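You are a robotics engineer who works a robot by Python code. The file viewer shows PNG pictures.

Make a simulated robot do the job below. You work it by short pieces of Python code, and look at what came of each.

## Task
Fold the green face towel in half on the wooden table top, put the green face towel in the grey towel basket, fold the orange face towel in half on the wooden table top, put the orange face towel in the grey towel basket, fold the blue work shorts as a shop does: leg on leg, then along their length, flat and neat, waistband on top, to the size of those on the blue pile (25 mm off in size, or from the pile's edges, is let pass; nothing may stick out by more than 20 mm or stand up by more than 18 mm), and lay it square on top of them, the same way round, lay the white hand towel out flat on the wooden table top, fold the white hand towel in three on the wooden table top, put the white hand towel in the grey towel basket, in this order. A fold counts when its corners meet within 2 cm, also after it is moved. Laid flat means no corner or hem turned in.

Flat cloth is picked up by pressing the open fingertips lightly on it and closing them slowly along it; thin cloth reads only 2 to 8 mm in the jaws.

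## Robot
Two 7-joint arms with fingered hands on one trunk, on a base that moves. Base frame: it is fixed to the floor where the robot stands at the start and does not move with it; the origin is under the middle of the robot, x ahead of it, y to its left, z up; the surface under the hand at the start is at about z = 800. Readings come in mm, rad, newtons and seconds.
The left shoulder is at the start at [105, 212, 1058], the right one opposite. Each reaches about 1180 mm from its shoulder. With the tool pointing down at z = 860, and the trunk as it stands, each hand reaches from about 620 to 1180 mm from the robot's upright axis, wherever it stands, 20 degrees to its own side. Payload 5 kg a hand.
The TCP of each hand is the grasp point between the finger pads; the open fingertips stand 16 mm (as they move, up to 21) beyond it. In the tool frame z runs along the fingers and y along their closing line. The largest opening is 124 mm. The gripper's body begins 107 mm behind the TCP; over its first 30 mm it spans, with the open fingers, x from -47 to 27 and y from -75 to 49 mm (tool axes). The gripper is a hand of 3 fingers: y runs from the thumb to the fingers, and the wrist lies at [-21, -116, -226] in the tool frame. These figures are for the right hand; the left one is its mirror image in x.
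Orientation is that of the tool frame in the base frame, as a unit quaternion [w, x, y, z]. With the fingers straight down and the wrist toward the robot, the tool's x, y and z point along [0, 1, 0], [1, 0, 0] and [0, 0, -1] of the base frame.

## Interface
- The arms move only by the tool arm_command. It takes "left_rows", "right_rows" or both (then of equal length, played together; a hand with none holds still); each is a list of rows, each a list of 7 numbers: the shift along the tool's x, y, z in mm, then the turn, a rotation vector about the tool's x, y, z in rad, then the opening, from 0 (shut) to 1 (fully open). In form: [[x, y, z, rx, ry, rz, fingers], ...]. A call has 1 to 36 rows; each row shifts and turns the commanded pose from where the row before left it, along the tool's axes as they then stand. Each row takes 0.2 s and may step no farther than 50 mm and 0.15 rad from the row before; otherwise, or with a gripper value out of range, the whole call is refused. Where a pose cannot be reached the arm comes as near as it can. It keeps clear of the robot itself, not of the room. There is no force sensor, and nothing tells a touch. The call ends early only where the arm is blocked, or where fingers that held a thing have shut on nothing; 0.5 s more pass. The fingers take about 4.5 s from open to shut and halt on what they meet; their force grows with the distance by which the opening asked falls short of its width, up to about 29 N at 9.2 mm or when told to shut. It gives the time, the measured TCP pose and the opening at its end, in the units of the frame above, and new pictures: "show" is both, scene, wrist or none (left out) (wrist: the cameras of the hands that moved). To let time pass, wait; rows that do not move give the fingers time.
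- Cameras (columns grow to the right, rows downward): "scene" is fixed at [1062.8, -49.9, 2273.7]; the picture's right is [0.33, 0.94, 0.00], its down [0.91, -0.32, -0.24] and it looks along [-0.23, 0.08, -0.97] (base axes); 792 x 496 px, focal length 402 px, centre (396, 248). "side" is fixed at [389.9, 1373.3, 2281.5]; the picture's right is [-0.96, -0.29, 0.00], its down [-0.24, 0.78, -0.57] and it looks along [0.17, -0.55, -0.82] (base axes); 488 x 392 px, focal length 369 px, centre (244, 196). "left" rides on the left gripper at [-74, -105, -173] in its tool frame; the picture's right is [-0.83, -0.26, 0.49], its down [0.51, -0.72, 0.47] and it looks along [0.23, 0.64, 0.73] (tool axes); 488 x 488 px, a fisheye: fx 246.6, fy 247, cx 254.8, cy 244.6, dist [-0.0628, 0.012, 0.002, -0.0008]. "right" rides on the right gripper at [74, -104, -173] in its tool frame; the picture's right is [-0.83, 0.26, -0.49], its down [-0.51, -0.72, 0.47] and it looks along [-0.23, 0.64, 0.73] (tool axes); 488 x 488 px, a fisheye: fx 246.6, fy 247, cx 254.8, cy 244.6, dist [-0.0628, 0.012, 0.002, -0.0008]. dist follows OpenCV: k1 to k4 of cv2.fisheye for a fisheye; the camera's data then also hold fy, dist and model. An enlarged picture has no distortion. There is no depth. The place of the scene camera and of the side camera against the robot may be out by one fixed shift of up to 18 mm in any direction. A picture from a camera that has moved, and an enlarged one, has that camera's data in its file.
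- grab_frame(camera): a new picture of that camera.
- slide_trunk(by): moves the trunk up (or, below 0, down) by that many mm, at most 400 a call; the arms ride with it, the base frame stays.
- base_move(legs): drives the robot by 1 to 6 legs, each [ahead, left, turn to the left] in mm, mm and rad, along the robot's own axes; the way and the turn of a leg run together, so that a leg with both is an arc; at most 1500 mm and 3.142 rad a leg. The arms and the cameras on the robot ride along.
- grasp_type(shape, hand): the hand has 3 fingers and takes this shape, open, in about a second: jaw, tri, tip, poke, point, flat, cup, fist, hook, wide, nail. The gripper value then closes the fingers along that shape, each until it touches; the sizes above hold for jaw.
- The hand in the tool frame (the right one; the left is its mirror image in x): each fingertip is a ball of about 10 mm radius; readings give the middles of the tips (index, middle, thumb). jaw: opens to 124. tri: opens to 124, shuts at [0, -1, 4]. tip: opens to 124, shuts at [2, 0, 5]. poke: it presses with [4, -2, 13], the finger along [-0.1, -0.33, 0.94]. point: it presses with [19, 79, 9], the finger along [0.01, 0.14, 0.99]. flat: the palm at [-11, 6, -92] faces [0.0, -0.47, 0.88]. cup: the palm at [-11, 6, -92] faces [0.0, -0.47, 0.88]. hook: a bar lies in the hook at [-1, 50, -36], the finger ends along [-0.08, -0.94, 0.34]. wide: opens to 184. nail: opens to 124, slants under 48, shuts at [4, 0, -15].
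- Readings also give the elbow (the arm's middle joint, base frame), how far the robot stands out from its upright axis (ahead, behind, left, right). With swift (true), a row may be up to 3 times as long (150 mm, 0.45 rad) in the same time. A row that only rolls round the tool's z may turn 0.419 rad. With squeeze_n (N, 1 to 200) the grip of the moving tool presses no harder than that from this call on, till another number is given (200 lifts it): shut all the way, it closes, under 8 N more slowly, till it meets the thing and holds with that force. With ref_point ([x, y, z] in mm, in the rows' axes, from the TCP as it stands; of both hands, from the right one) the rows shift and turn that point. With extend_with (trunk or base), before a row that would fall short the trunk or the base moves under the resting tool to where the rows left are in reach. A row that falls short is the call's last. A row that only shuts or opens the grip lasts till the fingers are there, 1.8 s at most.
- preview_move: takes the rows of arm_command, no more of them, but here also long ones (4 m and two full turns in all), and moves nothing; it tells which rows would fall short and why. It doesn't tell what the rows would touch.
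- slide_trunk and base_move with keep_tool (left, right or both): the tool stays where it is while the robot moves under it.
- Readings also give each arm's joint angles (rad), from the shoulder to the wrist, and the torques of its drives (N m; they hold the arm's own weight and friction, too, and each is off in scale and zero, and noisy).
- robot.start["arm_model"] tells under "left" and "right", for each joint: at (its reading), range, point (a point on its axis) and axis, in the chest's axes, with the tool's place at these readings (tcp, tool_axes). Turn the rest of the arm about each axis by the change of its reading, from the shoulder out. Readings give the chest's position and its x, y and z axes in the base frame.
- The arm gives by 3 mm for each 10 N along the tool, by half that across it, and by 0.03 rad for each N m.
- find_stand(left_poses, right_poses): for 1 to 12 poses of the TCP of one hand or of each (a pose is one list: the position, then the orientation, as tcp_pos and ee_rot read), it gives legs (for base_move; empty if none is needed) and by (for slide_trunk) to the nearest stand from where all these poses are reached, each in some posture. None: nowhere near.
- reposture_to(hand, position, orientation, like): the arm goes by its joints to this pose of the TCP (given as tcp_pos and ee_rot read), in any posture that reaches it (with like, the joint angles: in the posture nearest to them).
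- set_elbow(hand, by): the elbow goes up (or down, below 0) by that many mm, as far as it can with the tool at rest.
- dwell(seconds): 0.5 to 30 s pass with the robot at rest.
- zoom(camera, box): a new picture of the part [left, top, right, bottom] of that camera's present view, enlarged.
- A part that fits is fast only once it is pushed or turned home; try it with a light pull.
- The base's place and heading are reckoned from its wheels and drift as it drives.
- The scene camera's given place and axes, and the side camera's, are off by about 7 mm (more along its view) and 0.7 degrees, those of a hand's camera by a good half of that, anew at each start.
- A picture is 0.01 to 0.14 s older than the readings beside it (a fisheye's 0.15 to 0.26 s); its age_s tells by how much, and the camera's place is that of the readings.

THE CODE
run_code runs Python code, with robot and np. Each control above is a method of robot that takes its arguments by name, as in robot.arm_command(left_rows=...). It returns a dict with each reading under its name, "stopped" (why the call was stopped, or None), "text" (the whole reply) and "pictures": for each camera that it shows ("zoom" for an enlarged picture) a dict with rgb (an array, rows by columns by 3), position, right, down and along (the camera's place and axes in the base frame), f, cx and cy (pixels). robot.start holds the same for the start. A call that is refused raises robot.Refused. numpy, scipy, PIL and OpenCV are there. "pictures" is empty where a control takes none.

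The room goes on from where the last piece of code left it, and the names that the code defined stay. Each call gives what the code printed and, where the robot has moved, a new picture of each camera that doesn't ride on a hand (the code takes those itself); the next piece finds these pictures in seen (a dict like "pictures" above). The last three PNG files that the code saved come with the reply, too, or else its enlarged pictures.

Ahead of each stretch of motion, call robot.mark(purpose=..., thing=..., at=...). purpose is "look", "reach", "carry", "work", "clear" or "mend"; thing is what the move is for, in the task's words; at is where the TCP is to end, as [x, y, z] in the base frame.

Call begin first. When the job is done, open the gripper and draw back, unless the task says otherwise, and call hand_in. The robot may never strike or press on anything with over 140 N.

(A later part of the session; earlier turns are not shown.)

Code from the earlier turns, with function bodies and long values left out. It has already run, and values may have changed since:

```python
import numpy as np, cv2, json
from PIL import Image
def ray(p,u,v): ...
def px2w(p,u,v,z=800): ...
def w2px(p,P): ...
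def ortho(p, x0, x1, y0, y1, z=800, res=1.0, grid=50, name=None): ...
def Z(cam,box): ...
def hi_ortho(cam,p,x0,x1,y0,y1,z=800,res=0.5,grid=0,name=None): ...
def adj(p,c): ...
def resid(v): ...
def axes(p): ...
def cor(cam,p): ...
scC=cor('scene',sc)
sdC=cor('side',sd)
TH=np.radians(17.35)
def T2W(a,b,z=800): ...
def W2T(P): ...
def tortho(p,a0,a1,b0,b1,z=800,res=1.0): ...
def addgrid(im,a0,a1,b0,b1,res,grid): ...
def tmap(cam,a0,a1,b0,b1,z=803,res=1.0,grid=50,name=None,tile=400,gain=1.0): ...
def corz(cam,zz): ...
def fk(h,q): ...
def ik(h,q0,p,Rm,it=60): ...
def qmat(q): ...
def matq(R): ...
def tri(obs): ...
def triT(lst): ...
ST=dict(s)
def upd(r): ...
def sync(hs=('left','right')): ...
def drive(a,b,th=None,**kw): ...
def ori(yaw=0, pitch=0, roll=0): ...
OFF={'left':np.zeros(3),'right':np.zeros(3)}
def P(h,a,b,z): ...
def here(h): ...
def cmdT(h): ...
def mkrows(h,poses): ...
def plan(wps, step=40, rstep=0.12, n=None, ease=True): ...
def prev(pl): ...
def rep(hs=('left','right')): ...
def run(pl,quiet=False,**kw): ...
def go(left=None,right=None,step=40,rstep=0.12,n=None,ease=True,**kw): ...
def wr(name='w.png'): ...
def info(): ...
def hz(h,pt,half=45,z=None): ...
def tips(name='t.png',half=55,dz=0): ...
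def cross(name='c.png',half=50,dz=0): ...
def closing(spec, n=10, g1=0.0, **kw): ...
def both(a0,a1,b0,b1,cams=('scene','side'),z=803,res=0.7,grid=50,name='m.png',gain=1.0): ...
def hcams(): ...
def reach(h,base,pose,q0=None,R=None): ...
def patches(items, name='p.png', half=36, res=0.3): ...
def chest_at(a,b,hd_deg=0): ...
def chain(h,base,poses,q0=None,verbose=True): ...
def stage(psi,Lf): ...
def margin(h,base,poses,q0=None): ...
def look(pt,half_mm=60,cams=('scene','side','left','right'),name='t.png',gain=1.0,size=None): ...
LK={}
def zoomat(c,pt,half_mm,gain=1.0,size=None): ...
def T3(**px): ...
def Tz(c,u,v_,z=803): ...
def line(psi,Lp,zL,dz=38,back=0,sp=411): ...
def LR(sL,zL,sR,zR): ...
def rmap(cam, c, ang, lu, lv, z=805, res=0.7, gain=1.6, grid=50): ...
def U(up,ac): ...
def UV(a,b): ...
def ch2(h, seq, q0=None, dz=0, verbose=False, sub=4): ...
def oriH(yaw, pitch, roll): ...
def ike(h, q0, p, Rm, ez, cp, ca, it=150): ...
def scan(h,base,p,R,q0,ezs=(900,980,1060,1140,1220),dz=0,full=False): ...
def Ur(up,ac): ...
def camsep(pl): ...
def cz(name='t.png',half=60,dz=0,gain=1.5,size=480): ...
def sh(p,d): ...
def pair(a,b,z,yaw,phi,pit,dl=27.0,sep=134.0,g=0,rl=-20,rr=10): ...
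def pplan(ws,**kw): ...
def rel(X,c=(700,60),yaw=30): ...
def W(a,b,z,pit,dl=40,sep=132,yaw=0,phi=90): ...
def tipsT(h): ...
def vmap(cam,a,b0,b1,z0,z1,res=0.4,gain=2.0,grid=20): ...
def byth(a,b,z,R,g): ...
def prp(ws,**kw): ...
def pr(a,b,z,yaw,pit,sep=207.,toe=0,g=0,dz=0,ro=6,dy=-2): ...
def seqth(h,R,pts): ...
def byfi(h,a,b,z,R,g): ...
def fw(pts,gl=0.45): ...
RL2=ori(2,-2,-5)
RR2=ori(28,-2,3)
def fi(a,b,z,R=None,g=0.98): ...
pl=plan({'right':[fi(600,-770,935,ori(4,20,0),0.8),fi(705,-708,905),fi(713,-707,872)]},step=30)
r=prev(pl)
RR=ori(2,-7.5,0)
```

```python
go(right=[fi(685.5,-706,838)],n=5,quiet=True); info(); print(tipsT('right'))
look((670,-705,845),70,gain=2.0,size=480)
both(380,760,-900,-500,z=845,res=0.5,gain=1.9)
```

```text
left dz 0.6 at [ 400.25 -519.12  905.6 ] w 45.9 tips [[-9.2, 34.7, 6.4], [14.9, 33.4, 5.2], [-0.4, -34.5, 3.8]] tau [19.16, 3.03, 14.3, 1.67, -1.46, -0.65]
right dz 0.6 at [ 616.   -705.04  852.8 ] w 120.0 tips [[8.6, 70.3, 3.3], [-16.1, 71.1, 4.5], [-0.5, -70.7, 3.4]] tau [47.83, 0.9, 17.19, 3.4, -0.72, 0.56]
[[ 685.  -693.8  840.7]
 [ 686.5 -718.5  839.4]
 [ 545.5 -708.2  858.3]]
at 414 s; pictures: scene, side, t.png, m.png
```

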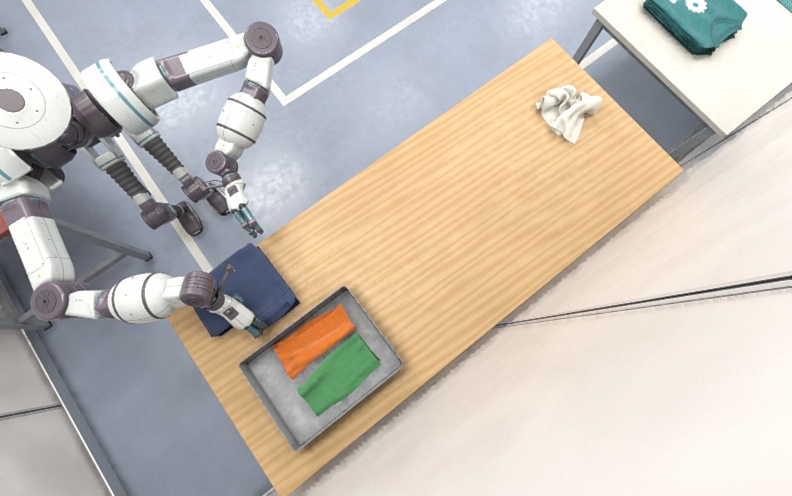

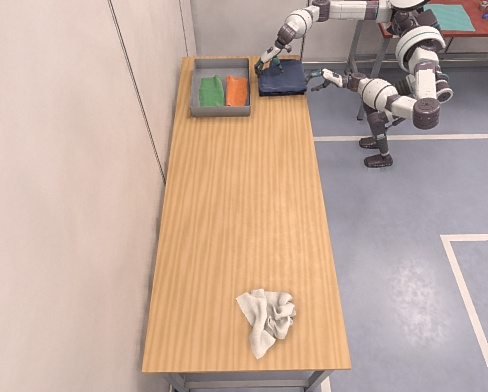

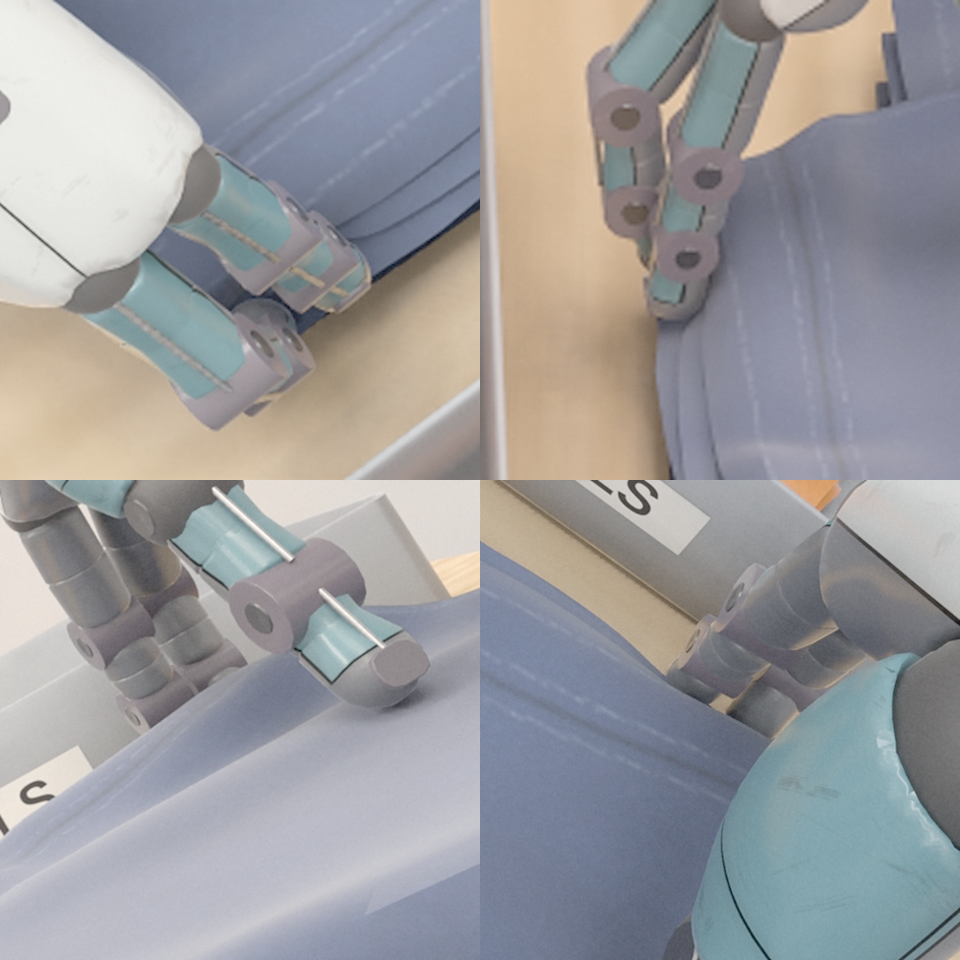

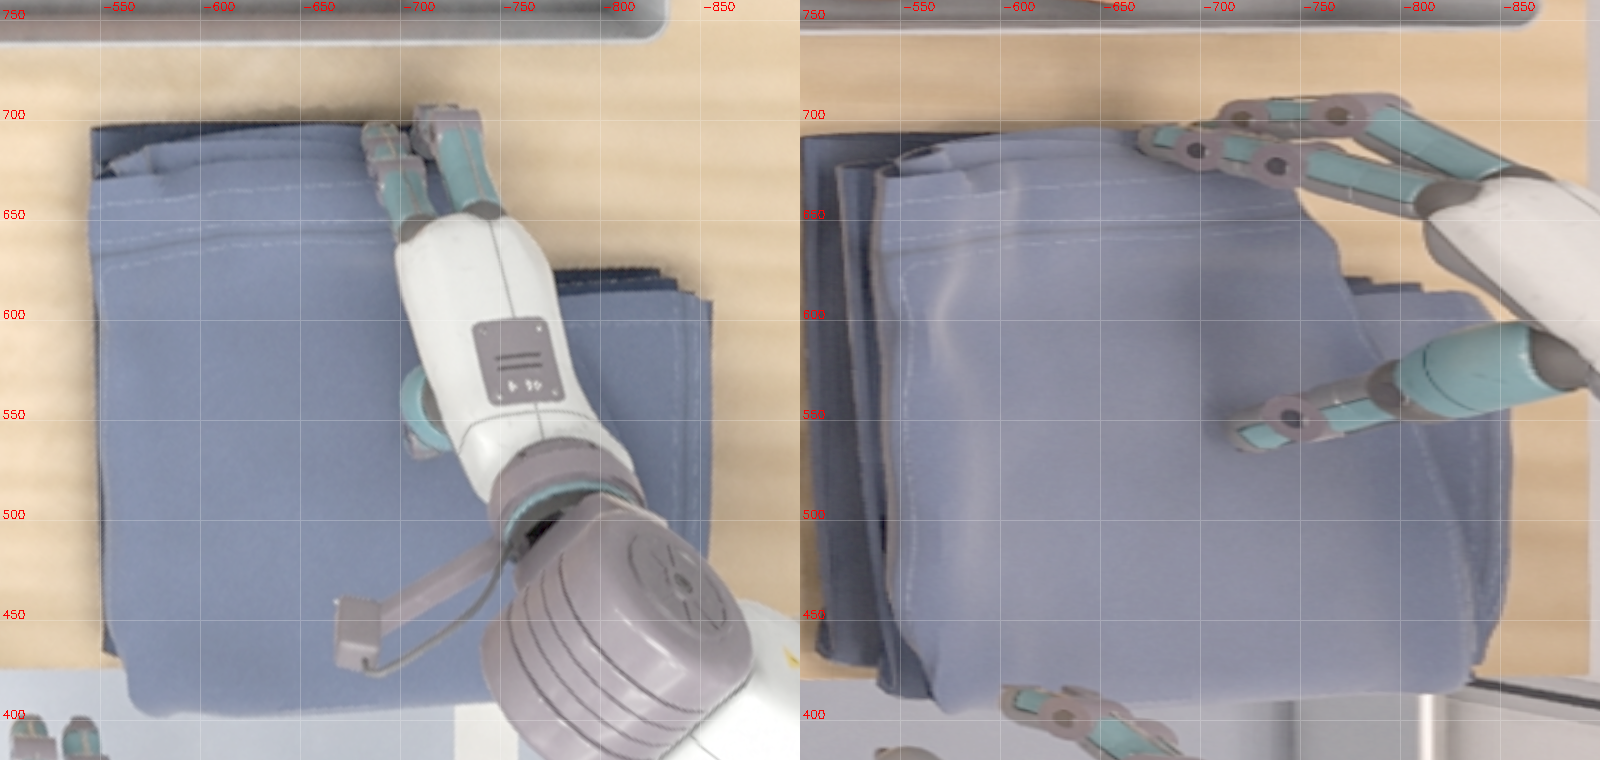

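```python
robot.mark(purpose='clear',thing='blue work shorts (on the pile)',at=T2W(520,-900,930).tolist())
go(right=[fi(704,-706,839),fi(708,-708,875),fi(690,-740,925,ori(2,5,0),0.85),(520,-900,935,ori(15,35,0),0.5)],step=22,quiet=True); info()
both(380,760,-900,-500,z=845,res=0.5,gain=1.9)
ims=[zoomat(c,(560,-700,845),150,2.2,760) for c in ('left','right')]
Image.fromarray(np.hstack(ims)).save('a.png')
```

```text
left dz 0.5 at [ 400.34 -518.83  905.5 ] w 45.9 tips [[-9.2, 34.7, 6.4], [14.9, 33.4, 5.2], [-0.4, -34.5, 3.8]] tau [18.79, 4.03, 14.76, 2.09, -1.44, -0.58]
right dz 0.4 at [ 519.94 -899.85  935.4 ] w 61.5 tips [[8.2, 39.6, 5.0], [-14.6, 40.8, 4.5], [-0.4, -41.7, 2.1]] tau [33.95, 2.88, 18.52, 1.12, -1.22, 0.81]
at 418 s; pictures: scene, side, m.png, a.png
```

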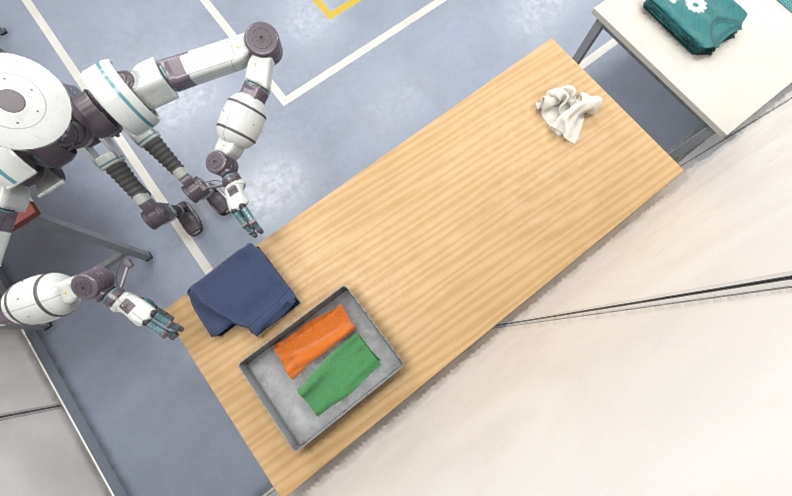

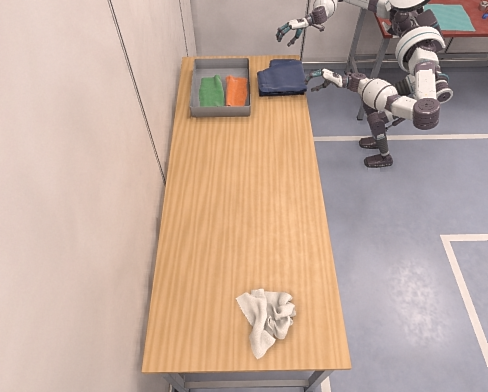

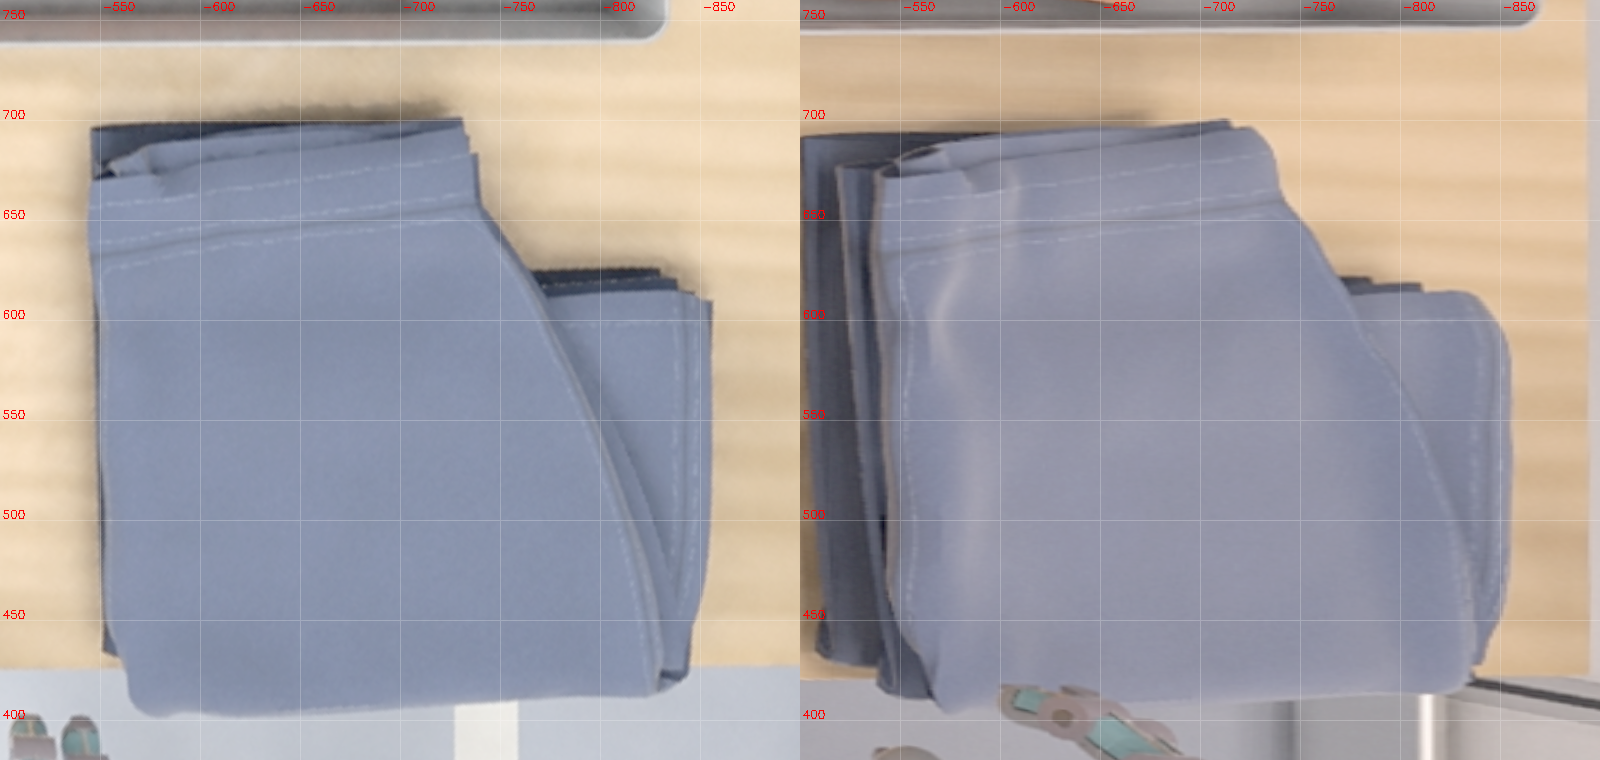

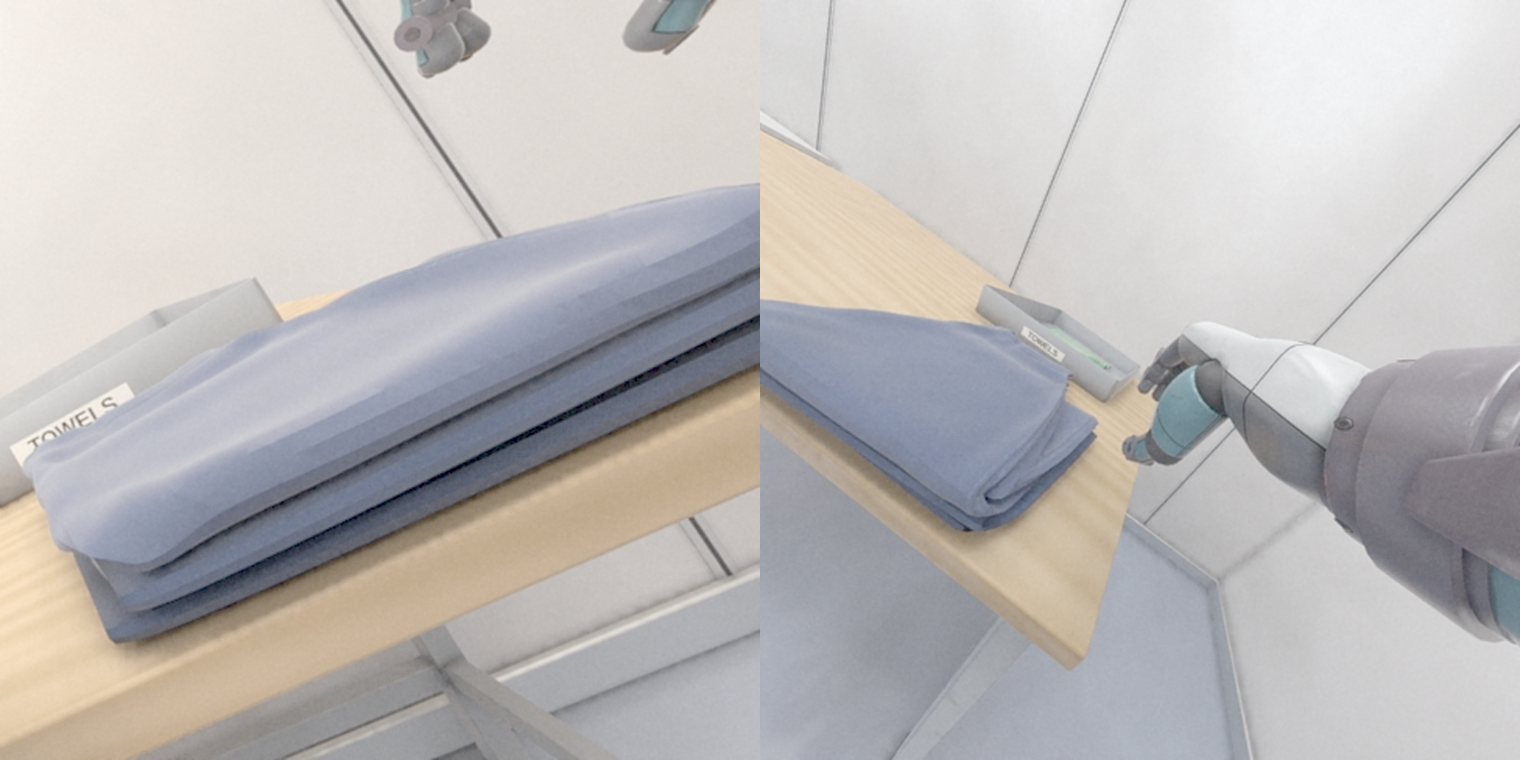

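```python
p=LK['left']
def alongray(p,u,v,As):
    o=W2T(p['position']); d=W2T(ray(p,u,v)); return [tuple((o+d*(a-o[0])/d[0]).round()) for a in As]
for u,v in [(75,430),(130,395),(210,350),(300,310),(350,288),(420,258),(500,236),(580,218),(680,193),(740,186)]:
    print((u,v),[tuple(int(x) for x in t) for t in alongray(p,u,v,(430,480,540,600,660))])
```

```text
(75, 430) [(430, -587, 890), (480, -590, 881), (540, -594, 870), (600, -598, 860), (660, -602, 849)]
(130, 395) [(430, -614, 891), (480, -623, 883), (540, -634, 873), (600, -645, 863), (660, -655, 852)]
(210, 350) [(430, -652, 892), (480, -668, 883), (540, -688, 873), (600, -708, 863), (660, -728, 853)]
(300, 310) [(430, -689, 888), (480, -714, 879), (540, -743, 868), (600, -772, 857), (660, -802, 846)]
(350, 288) [(430, -709, 886), (480, -738, 876), (540, -772, 865), (600, -806, 853), (660, -841, 842)]
(420, 258) [(430, -736, 883), (480, -770, 873), (540, -811, 860), (600, -852, 848), (660, -894, 836)]
(500, 236) [(430, -763, 876), (480, -803, 864), (540, -851, 850), (600, -899, 836), (660, -947, 821)]
(580, 218) [(430, -788, 867), (480, -834, 854), (540, -888, 838), (600, -942, 821), (660, -996, 805)]
(680, 193) [(430, -819, 858), (480, -871, 843), (540, -933, 824), (600, -994, 806), (660, -1056, 787)]
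(740, 186) [(430, -835, 850), (480, -890, 833), (540, -956, 813), (600, -1022, 792), (660, -1088, 772)]
at 418 s; pictures: none, as the robot has not moved
```

```python
from scipy import ndimage as ndi
def hmap(a0,a1,b0,b1,zs,res=0.7,win=18,s1=0.8,s2=5,nav=3,tile=170):
    As=np.arange(a1,a0,-res); Bs=np.arange(b1,b0,-res); A,B=np.meshgrid(As,Bs,indexing='ij'); z0=float(np.mean(zs)); m=45
    base={}
    for c in ('scene','side'):
        base[c]=np.mean([tmap(c,a0-m,a1+m,b0-m,b1+m,z=z0,res=res,grid=0,tile=tile).astype(np.float32).mean(2) for _ in range(nav)],0)
        g=np.log(base[c]+5); base[c]=ndi.gaussian_filter(g,s1/res)-ndi.gaussian_filter(g,s2/res)
        base[c]=base[c]/(np.sqrt(ndi.gaussian_filter(base[c]**2,6/res))+1e-4)
    cams={'scene':W2T(scC['position']),'side':W2T(sdC['position'])}; S=[]
    for z in zs:
        ims=[]
        for c in ('scene','side'):
            o=cams[c]; k=(o[2]-z0)/(o[2]-z); Ap=o[0]+(A-o[0])*k; Bp=o[1]+(B-o[1])*k
            ims.append(cv2.remap(base[c].astype(np.float32),((b1+m-Bp)/res).astype(np.float32),((a1+m-Ap)/res).astype(np.float32),cv2.INTER_LINEAR))
        S.append(ndi.gaussian_filter(ims[0]*ims[1],win/res/2))
    S=np.array(S); return As,Bs,np.array(zs)[S.argmax(0)],S.max(0)
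As,Bs,Hm,Sc=hmap(400,705,-865,-535,np.arange(826,876,1.0))
ia=[np.argmin(abs(As-a)) for a in range(685,405,-20)]; ib=[np.argmin(abs(Bs-b)) for b in range(-560,-860,-20)]
print('    ',' '.join('%4d'%Bs[j] for j in ib))
for i in ia: print('%4d'%As[i],' '.join(('%4d'%Hm[i,j] if Sc[i,j]>0.22 else '   .') for j in ib))
print(np.percentile(Sc,[10,50,90]))
```

```text
-560 -579 -600 -619 -640 -660 -679 -700 -719 -740 -759 -780 -800 -819 -840
 684  846  847  828  826  827  827  827  826  827  843    .  826  826  826  826
 665  839  850  848  875  847  875  872  849  844  844    .    .    .    .    .
 644  855  847  855  855  844  841  844  833  826  847  847    .    .    .    .
 625  833  839  831  828  851  850  850  852  850  848  847  843  827    .    .
 604  833    .    .  851  850  845  845  845  845  845    .  849  832    .    .
 585  857  858    .  851  850  848  848  848  848    .    .  827  846    .  847
 564  836  868  848  850  850  850  849  849  849    .    .  827  846    .  847
 544  836  840  849  850  850  848  847  847  847  847  850  850  857  847  846
 525  836    .  847  850  850  846  846  846  846  846  850  850  857  847  846
 504  836  858  847  850  850  846  846  846  846  846  851  850  858  846  846
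 485  836  863  848  851  850  846  846  846  846  846  850  849    .  856  847
 464  830    .  849  847  847  847  847  847  847  847  847  856    .  856  847
 445  841  851  849    .  848  849  848  849  848  848  849  866    .    .  843
 424  826    .    .    .  875  875  850  850    .    .    .    .  871    .    .
[0.15 0.38 0.64]
at 418 s; pictures: 1809_zoom.png, 1810_zoom.png, 1811_zoom.png
```

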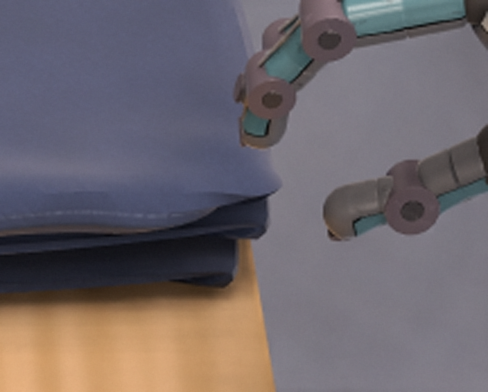

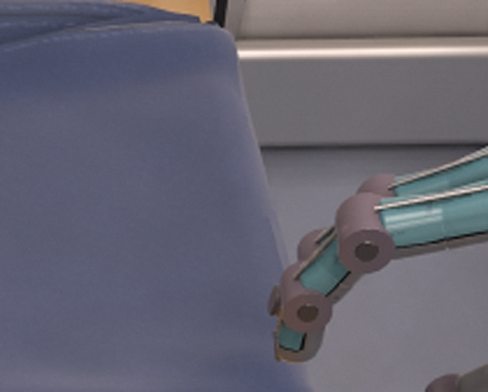

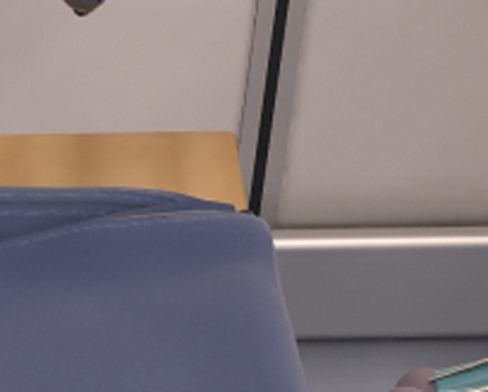

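```python
both(560,860,600,940,z=812,res=0.42,gain=0.75,name='a.png')
look((710,775,812),170,cams=('scene','side'),size=800,gain=0.7,name='b.png')
```

```text
at 418 s; pictures: a.png, b.png
```

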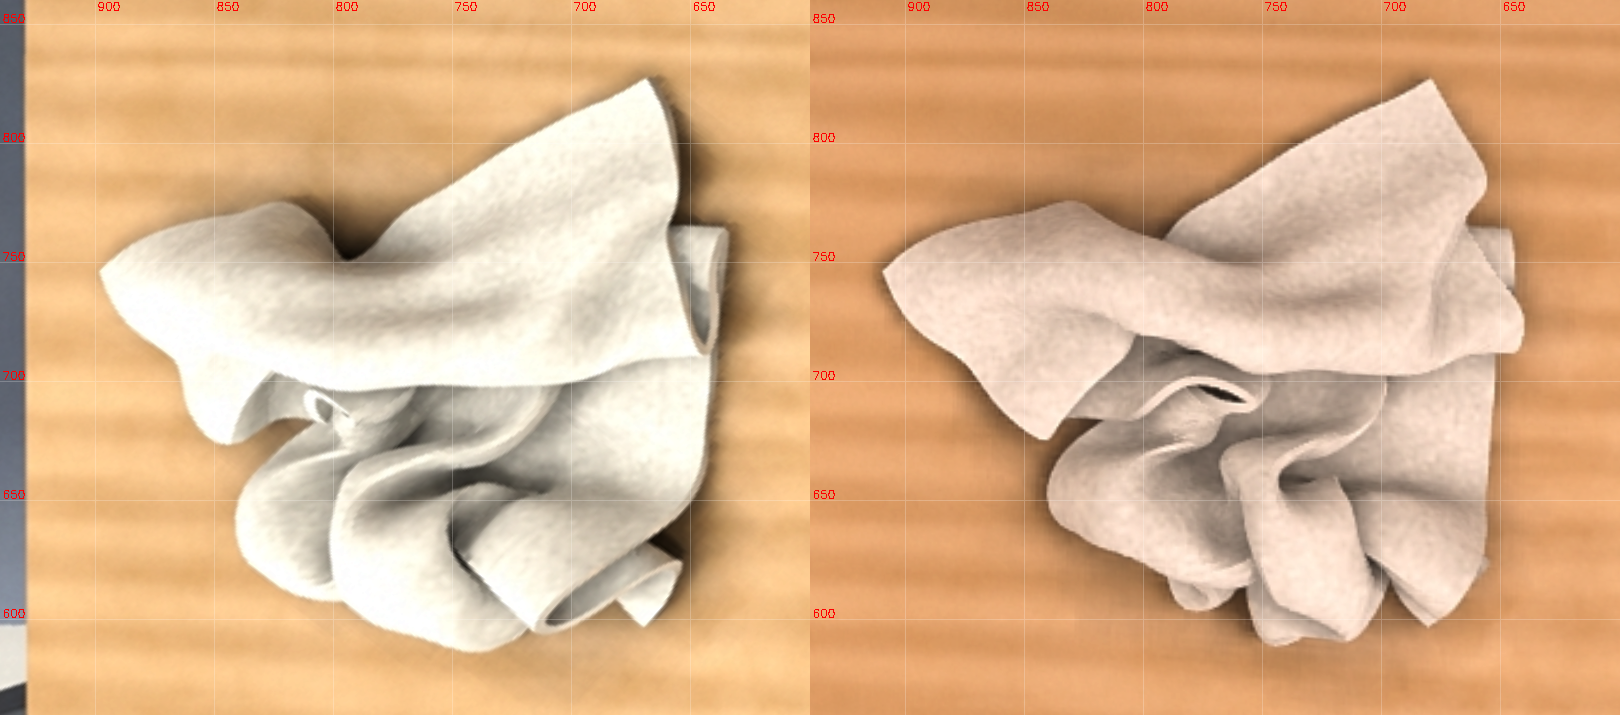

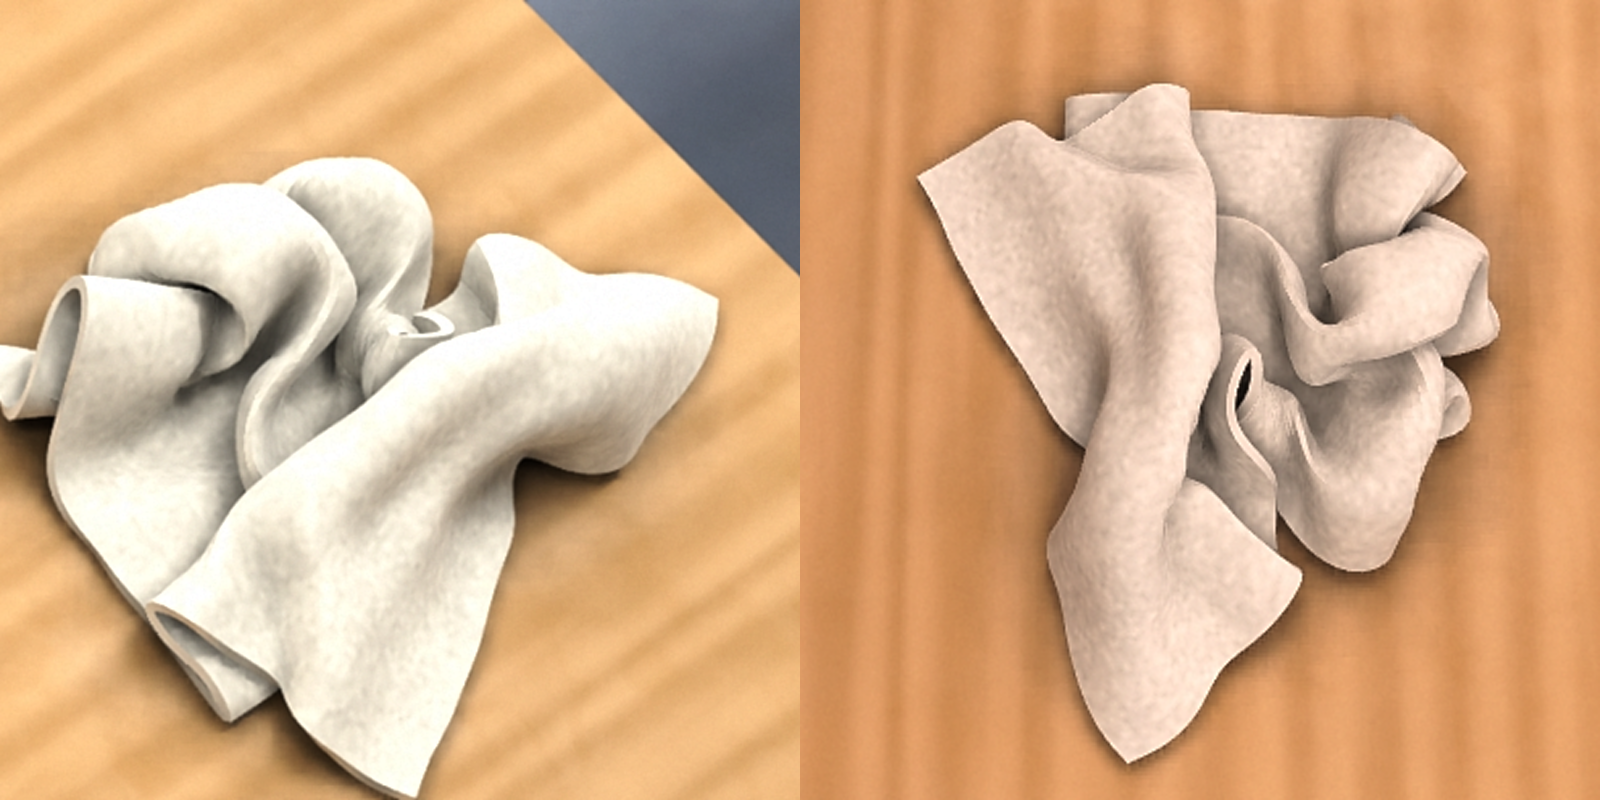

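```python
A_=np.array([826.,678]); B_=np.array([746.,908])
def dirv(d): return np.array([np.cos(np.radians(d)),np.sin(np.radians(d))])
yR,yL=12,38
fR=A_-9*dirv(29)+25*dirv(119); tR=fR-28*dirv(yR)
fL=B_-9*dirv(33)-25*dirv(123); tL=fL-28*dirv(yL)
print(tR,tL)
st=np.array([-5.,400]); hd=20
def torel(p): d=np.array(p)-st; return np.array([d@dirv(hd),d@dirv(hd+90)])
x,y,h0=ST['robot x, y, heading']; bs=W2T([x,y,0])[:2]
pL0=bs+torel(tL)+[-25,18]; pR0=bs+torel(tR)+[-25,-25]; print(torel(tL),torel(tR),pL0,pR0)
robot.mark(purpose='reach',thing='white hand towel (two corners)',at=T2W(*tR,816).tolist())
pl=plan({'left':[(*pL0,935,ori(yL-hd,2,-4),0.29)],'right':[(*pR0,935,ori(yR-hd,2,6),0.29)]})
print(camsep(pl)); r=prev(pl)
if 'every row is in reach' in r['text']:
    run(pl,quiet=True); r=drive(*st,TH+np.radians(hd)); info(); print(W2T(ST['left_elbow']),W2T(ST['right_elbow']))
    patches([(c,*p,803) for p in (A_,B_) for c in ('scene','side','left','right')],name='p.png'); wr()
```

```text
[778.62 689.68] [730.   864.89]
[849.68 185.47] [835.44   4.2 ] [ 516.3  -598.14] [ 502.06 -822.41]
[324, 291, 258, 225, 194, 163, 134, 108, 85, 73, 69]
11 rows: every row is in reach
left fingertips at the last pose, as now bent (base frame): [[693.0, -422.0, 931.0], [679.0, -402.0, 930.0], [631.0, -454.0, 930.0]]
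right fingertips at the last pose, as now bent (base frame): [[753.0, -639.0, 938.0], [757.0, -662.0, 937.0], [673.0, -661.0, 936.0]]
base [ 17.59 412.42] 18.631749534215697 None
left dz 0.0 at [738.36 863.88 935.7 ] w 35.0 tips [[-9.5, 28.2, 5.7], [15.0, 28.1, 5.0], [0.0, -30.5, 3.7]] tau [36.24, 6.17, 17.92, -7.03, -1.19, 0.71]
right dz 0.0 at [796.69 646.26 935.9 ] w 35.7 tips [[7.9, 28.9, 4.9], [-15.0, 28.3, 5.4], [0.0, -28.6, 4.1]] tau [40.99, -0.51, 17.16, 0.89, -1.13, 0.85]
[ 244.38 1070.95 1176.2 ] [ 649.08  136.66 1045.  ]
at 432 s; pictures: scene, side, p.png, w.png
```

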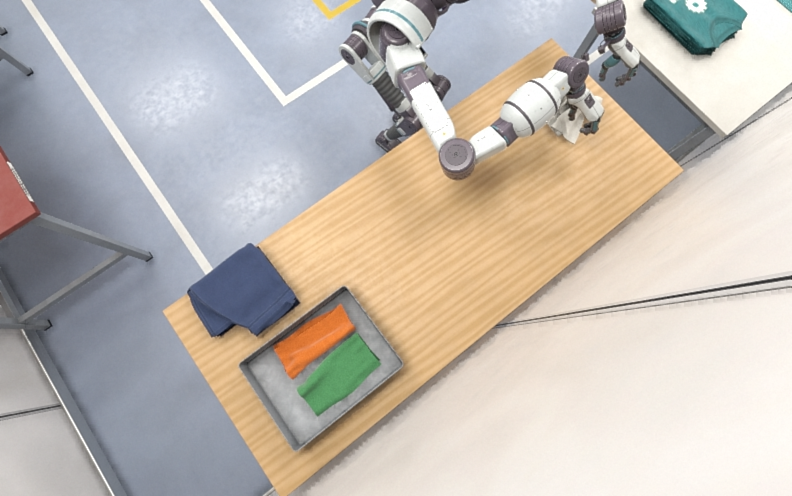

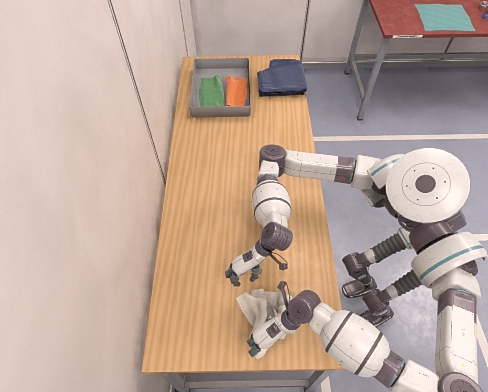

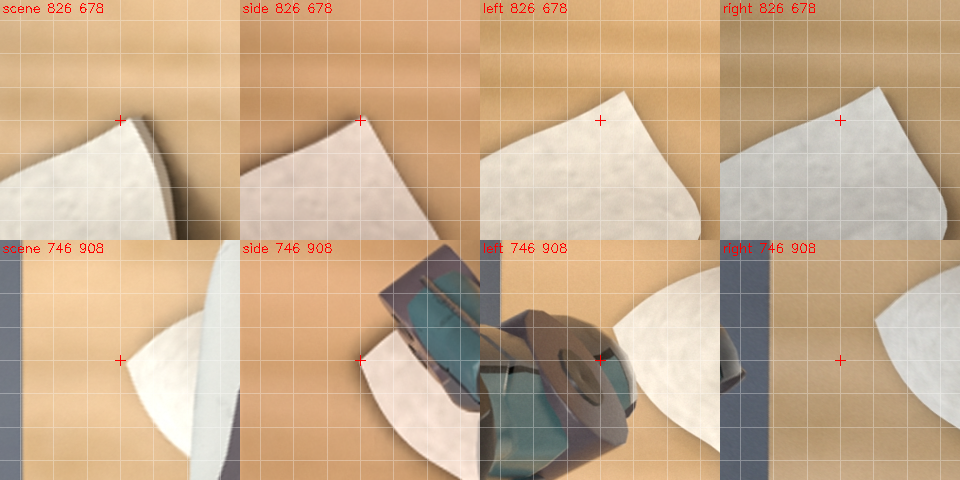

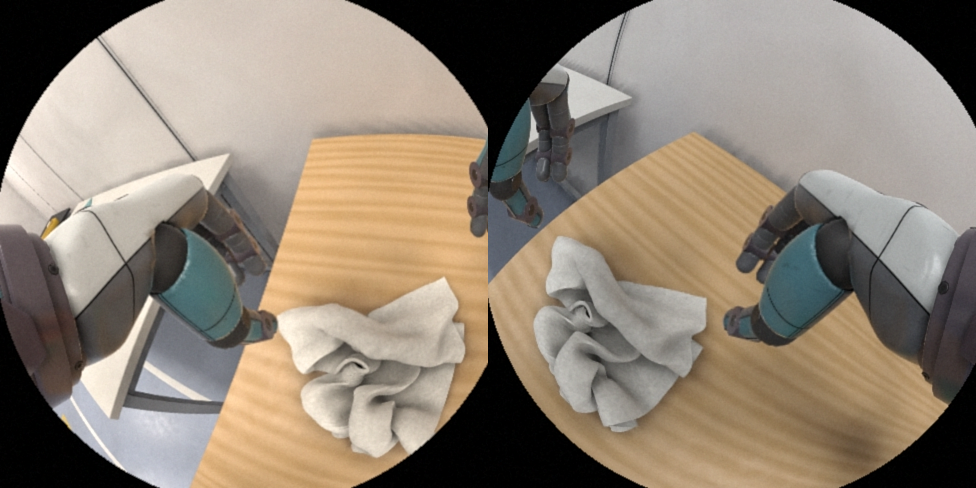

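```python
print(OFF)
info()
```

```text
{'left': array([16. , 13.5,  0. ]), 'right': array([15.5, 15. , -5. ])}
left dz 0.0 at [738.36 863.88 935.7 ] w 35.0 tips [[-9.5, 28.2, 5.7], [15.0, 28.1, 5.0], [0.0, -30.5, 3.7]] tau [36.24, 6.17, 17.92, -7.03, -1.19, 0.71]
right dz 0.0 at [796.69 646.26 935.9 ] w 35.7 tips [[7.9, 28.9, 4.9], [-15.0, 28.3, 5.4], [0.0, -28.6, 4.1]] tau [40.99, -0.51, 17.16, 0.89, -1.13, 0.85]
at 432 s; pictures: none, as the robot has not moved
```

```python
OFF['left']=OFF['left']+np.array([-8.5,4,0]); OFF['right']=OFF['right']+np.array([-10.5,9.5,0])
print(OFF, here('left'), here('right'))
both(520,900,580,980,res=0.7,gain=0.75,name='m.png')
patches([('scene',827,676,802),('side',827,676,802),('right',827,676,802),('left',827,676,802),('scene',746,907,802),('side',746,907,802),('left',746,907,802),('right',746,907,802)])
wr();
```

```text
{'left': array([ 7.5, 17.5,  0. ]), 'right': array([ 5. , 24.5, -5. ])} [729.86 867.88 935.7 ] [786.19 655.76 935.9 ]
at 432 s; pictures: m.png, p.png, w.png
```

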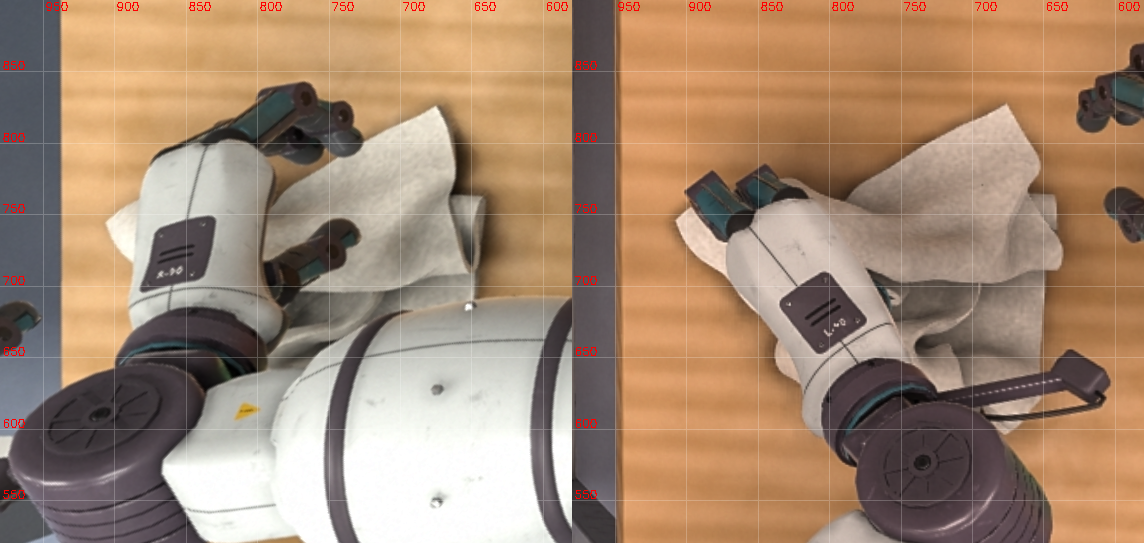

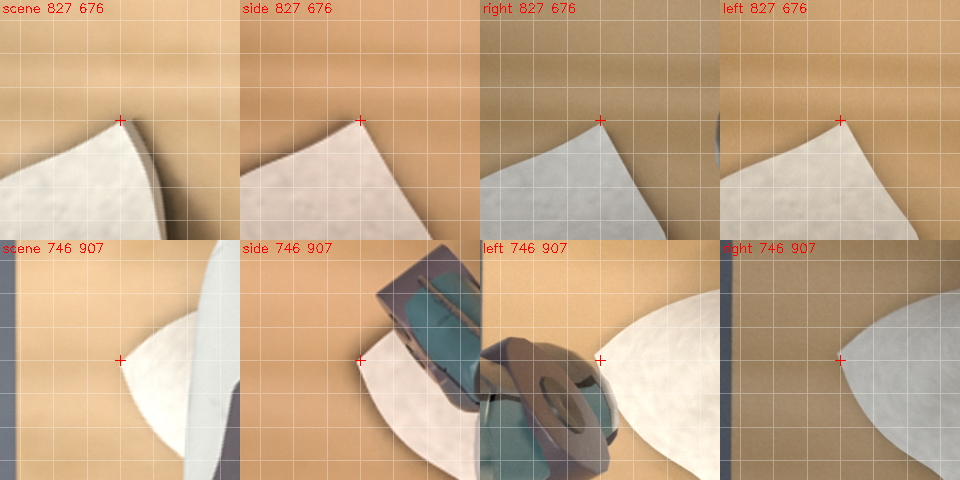

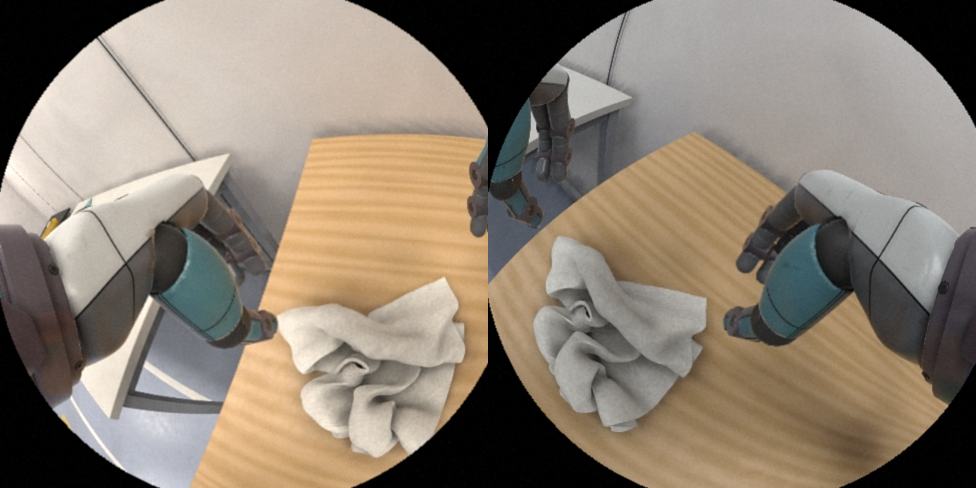

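```python
ims=[]
a0,a1,b0,b1=560,860,610,940
for cam in('left','right'):
    o=OFF[cam]
    ims.append(addgrid(tmap(cam,a0-o[0],a1-o[0],b0-o[1],b1-o[1],z=806,res=0.45,grid=0,gain=0.9),a0,a1,b0,b1,0.45,50))
Image.fromarray(np.hstack(ims)).save('m.png')
print(tR,tL,yR,yL)
```

```text
[778.62 689.68] [730.   864.89] 12 38
at 432 s; pictures: m.png
```

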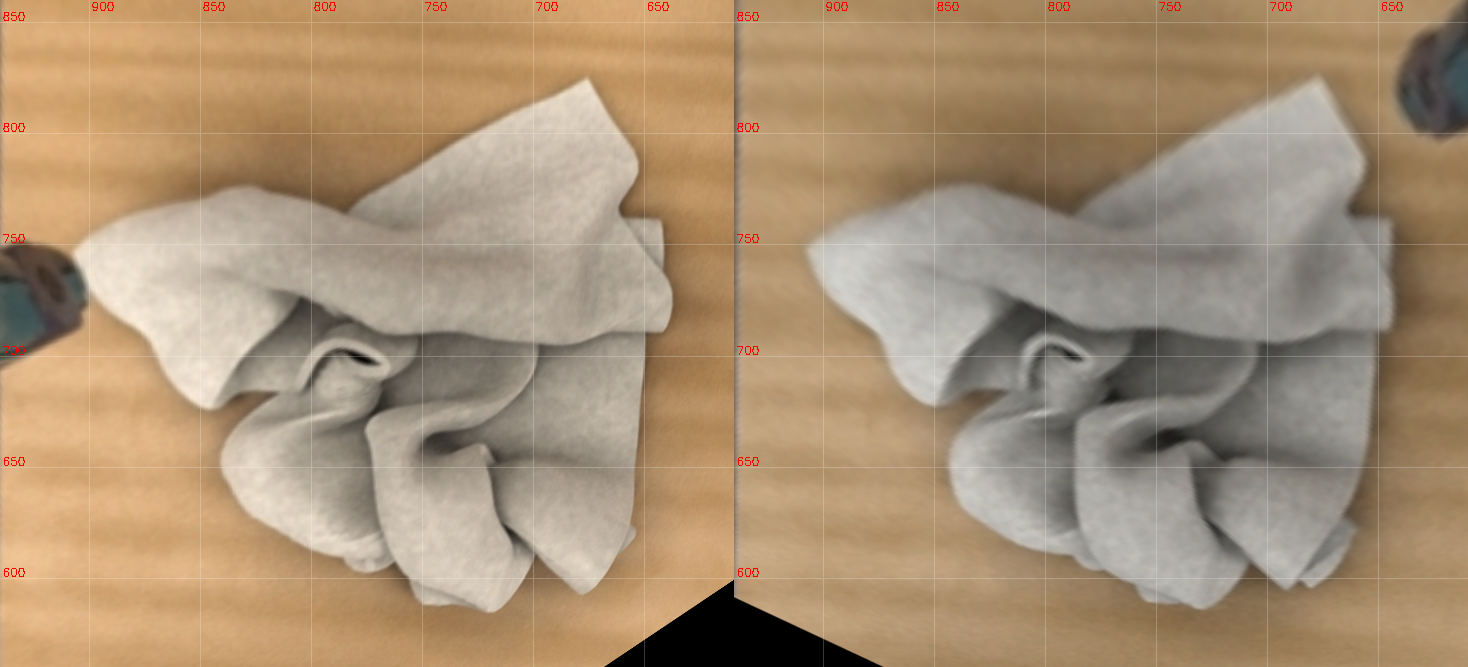

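```python
def hmap2(a0,a1,b0,b1,zs,cams=('left','right'),res=0.7,win=14,s1=0.7,s2=5,nav=3,tile=170):
    As=np.arange(a1,a0,-res); Bs=np.arange(b1,b0,-res); A,B=np.meshgrid(As,Bs,indexing='ij'); z0=float(np.mean(zs)); m=50
    base={}; C={}
    for c in cams:
        o=OFF.get(c,np.zeros(3))*[1,1,.5]
        base[c]=np.mean([tmap(c,a0-m-o[0],a1+m-o[0],b0-m-o[1],b1+m-o[1],z=z0-o[2],res=res,grid=0,tile=tile).astype(np.float32).mean(2) for _ in range(nav)],0)
        g=np.log(base[c]+5); base[c]=ndi.gaussian_filter(g,s1/res)-ndi.gaussian_filter(g,s2/res)
        base[c]=base[c]/(np.sqrt(ndi.gaussian_filter(base[c]**2,6/res))+1e-4)
        p=cor(c,robot.grab_frame(camera=c)['pictures'][c]) if c in('left','right') else {'scene':scC,'side':sdC}[c]
        C[c]=W2T(p['position'])+o
    S=[]
    for z in zs:
        ims=[]
        for c in cams:
            o=C[c]; k=(o[2]-z0)/(o[2]-z); Ap=o[0]+(A-o[0])*k; Bp=o[1]+(B-o[1])*k
            ims.append(cv2.remap(base[c].astype(np.float32),((b1+m-Bp)/res).astype(np.float32),((a1+m-Ap)/res).astype(np.float32),cv2.INTER_LINEAR))
        S.append(ndi.gaussian_filter(ims[0]*ims[1],win/res/2))
    S=np.array(S); print(C); return As,Bs,np.array(zs)[S.argmax(0)],S.max(0)
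As,Bs,Hh,Sc=hmap2(680,840,640,920,np.arange(792,850,1.5))
print('     '+' '.join('%4d'%b for b in range(910,640,-15)))
for a in range(830,685,-10):
    i=np.argmin(abs(As-a)); print(a,' ',' '.join(('%4.0f'%Hh[i,np.argmin(abs(Bs-b))] if Sc[i,np.argmin(abs(Bs-b))]>0.3 else '   .') for b in range(910,640,-15)))
```

```text
{'left': array([ 674.23,  755.58, 1114.25]), 'right': array([ 666.14,  686.6 , 1110.22])}
      910  895  880  865  850  835  820  805  790  775  760  745  730  715  700  685  670  655
830    798  798  798  796  812  812  810  808  808  807  804  818  816  816  816  798  810  810
820    794  814  825  825  825  824  825  826  826  826  825  826  831  832  800  806  807  831
810    796  814  832  837  838  843  842  843  844  844  844  846  846  801  806  812  812  849
800    792  792  836  842  849  849  849  802  849  849  849  798  802  807  812    .  814  813
790    792  794  798  806  849  849  849  820    .  800  800  804  808  812  813    .  818  816
780    801  816  825  801  807  802  798  800  795  800  804  808  812  813  818  819  819  818
770    804  794  798  806  818  824  818  819  806  806  808  813  812  818  825  825  814  813
760    792  801  807  810  824  832  838  837  840  810  812  819  824    .    .    .  818  814
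750    792  806  813  816  828  838    .  849  849  814  822  830  795  798  832  834  819  819
740    794  806    .  822  810  838    .    .    .  849  840  842  837  834  840  832  819  822
730    792  800    .    .  813  838  825  826    .    .  849  849  849  849  848  831  825  828
720      .  792  804  810  813  848  825  826  844  849  792  792  792  792  849  832  826  830
710    810  792  802  810    .    .  826  830  838  849  836  830  812  802  824  828  822  812
700    808  795  804  812    .  822  828  831  832  842  842  842  848  830  830  828  822  812
690    792  806  832  812  816  822  825  822  826  842  837  837  834  832  830  819    .  812
at 432 s; pictures: 1937_zoom.png, 1939_zoom.png, 1941_zoom.png
```

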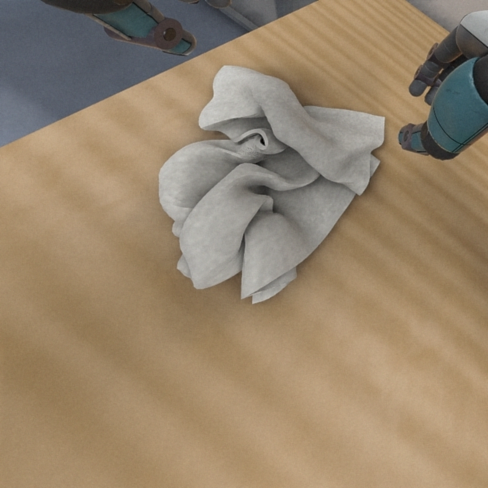

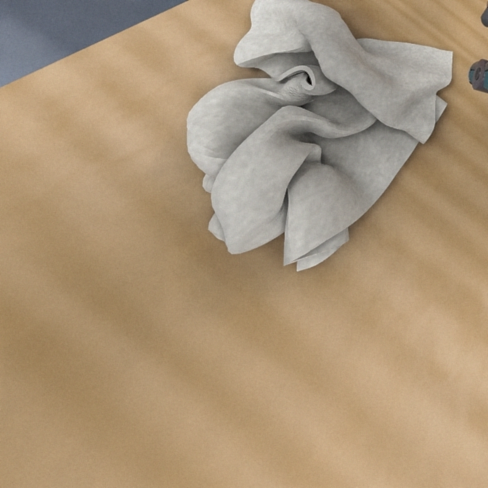

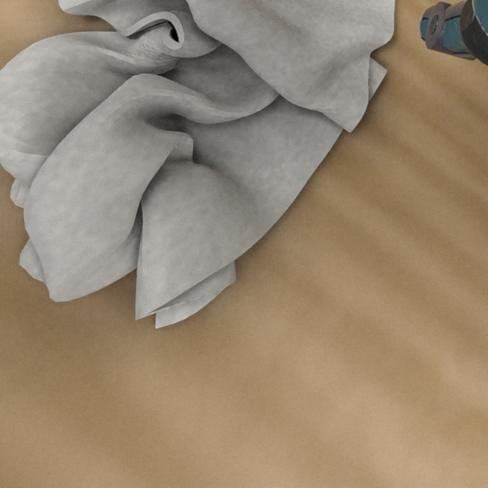

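```python
def cs(pL,RL,pR,RR): return np.linalg.norm((T2W(*pL)+RL@[-74,-105,-173])-(T2W(*pR)+RR@[74,-104,-173]))
for yl,yr,rl,rr in [(38,12,4,6),(38,12,12,12),(34,17,8,8),(34,17,10,10),(34,17,12,10),(34,17,12,12),(32,18,10,10)]:
    print(yl,yr,rl,rr,round(cs((730,865,816),ori(yl,2,-rl),(779,688,816),ori(yr,0,rr))))
print(ST['robot x, y, heading'], [k for k in ST.keys()])
print(ST['text'] if 'text' in ST else '')
```

```text
38 12 4 6 31
38 12 12 12 66
34 17 8 8 57
34 17 10 10 69
34 17 12 10 75
34 17 12 12 81
32 18 10 10 74
[-106.2, 398.9, 0.628] ['stopped', 'text', 'clock', 'left_tcp_pos', 'left_ee_rot', 'left_width', 'left_shape', 'left_fingertips', 'left_joint angles', 'left_joint torques', 'left_elbow', 'right_tcp_pos', 'right_ee_rot', 'right_width', 'right_shape', 'right_fingertips', 'right_joint angles', 'right_joint torques', 'right_elbow', 'trunk travel left (down, up)', 'robot x, y, heading', 'stands out', 'chest position', 'chest axes', 'pictures', 'arm_model', "left joints allow a turn about the tool's z of", "right joints allow a turn about the tool's z of", 'stopped in row 9 (left hand)']
clock: 0.0
left_tcp_pos: [498.9, 590.6, 1135.1]
left_ee_rot: [-0.003, 0.707, 0.707, -0.002]
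left_width: 123.8
left_shape: jaw
left_fingertips: [[-9.0, 70.8, 4.0], [16.2, 71.0, 5.2], [0.7, -71.1, 2.0]]
left_joint angles: [-0.387, 1.44, 1.838, 1.957, 1.642, -1.71, 0.262]
left_joint torques: [9.22, 19.12, 13.88, -5.47, -0.11, 1.95, 0.27]
left_elbow: [77.0, 691.0, 1053.1]
right_tcp_pos: [600.2, 58.3, 1144.0]
right_ee_rot: [0.001, 0.707, 0.707, 0.004]
right_width: 123.8
right_shape: jaw
right_fingertips: [[9.8, 70.9, 3.4], [-16.0, 73.1, 5.1], [0.3, -72.3, 1.4]]
right_joint angles: [2.705, 0.466, -1.342, 2.028, 1.496, -1.77, 1.539]
right_joint torques: [34.45, -0.89, 14.83, -9.51, -1.34, 0.13, 0.01]
right_elbow: [495.2, -395.9, 1268.9]
trunk travel left (down, up): [-247.0, 317.0]
robot x, y, heading: [-1.6, -2.0, 0.002]
stands out: [690.0, 300.0, 760.0, 480.0]
chest position: [89.3, 0.1, 1070.5]
chest axes: [[0.7928, -0.0001, -0.6094], [0.0001, 1.0, 0.0], [0.6094, -0.0001, 0.7928]]
at 432 s; pictures: none, as the robot has not moved
```

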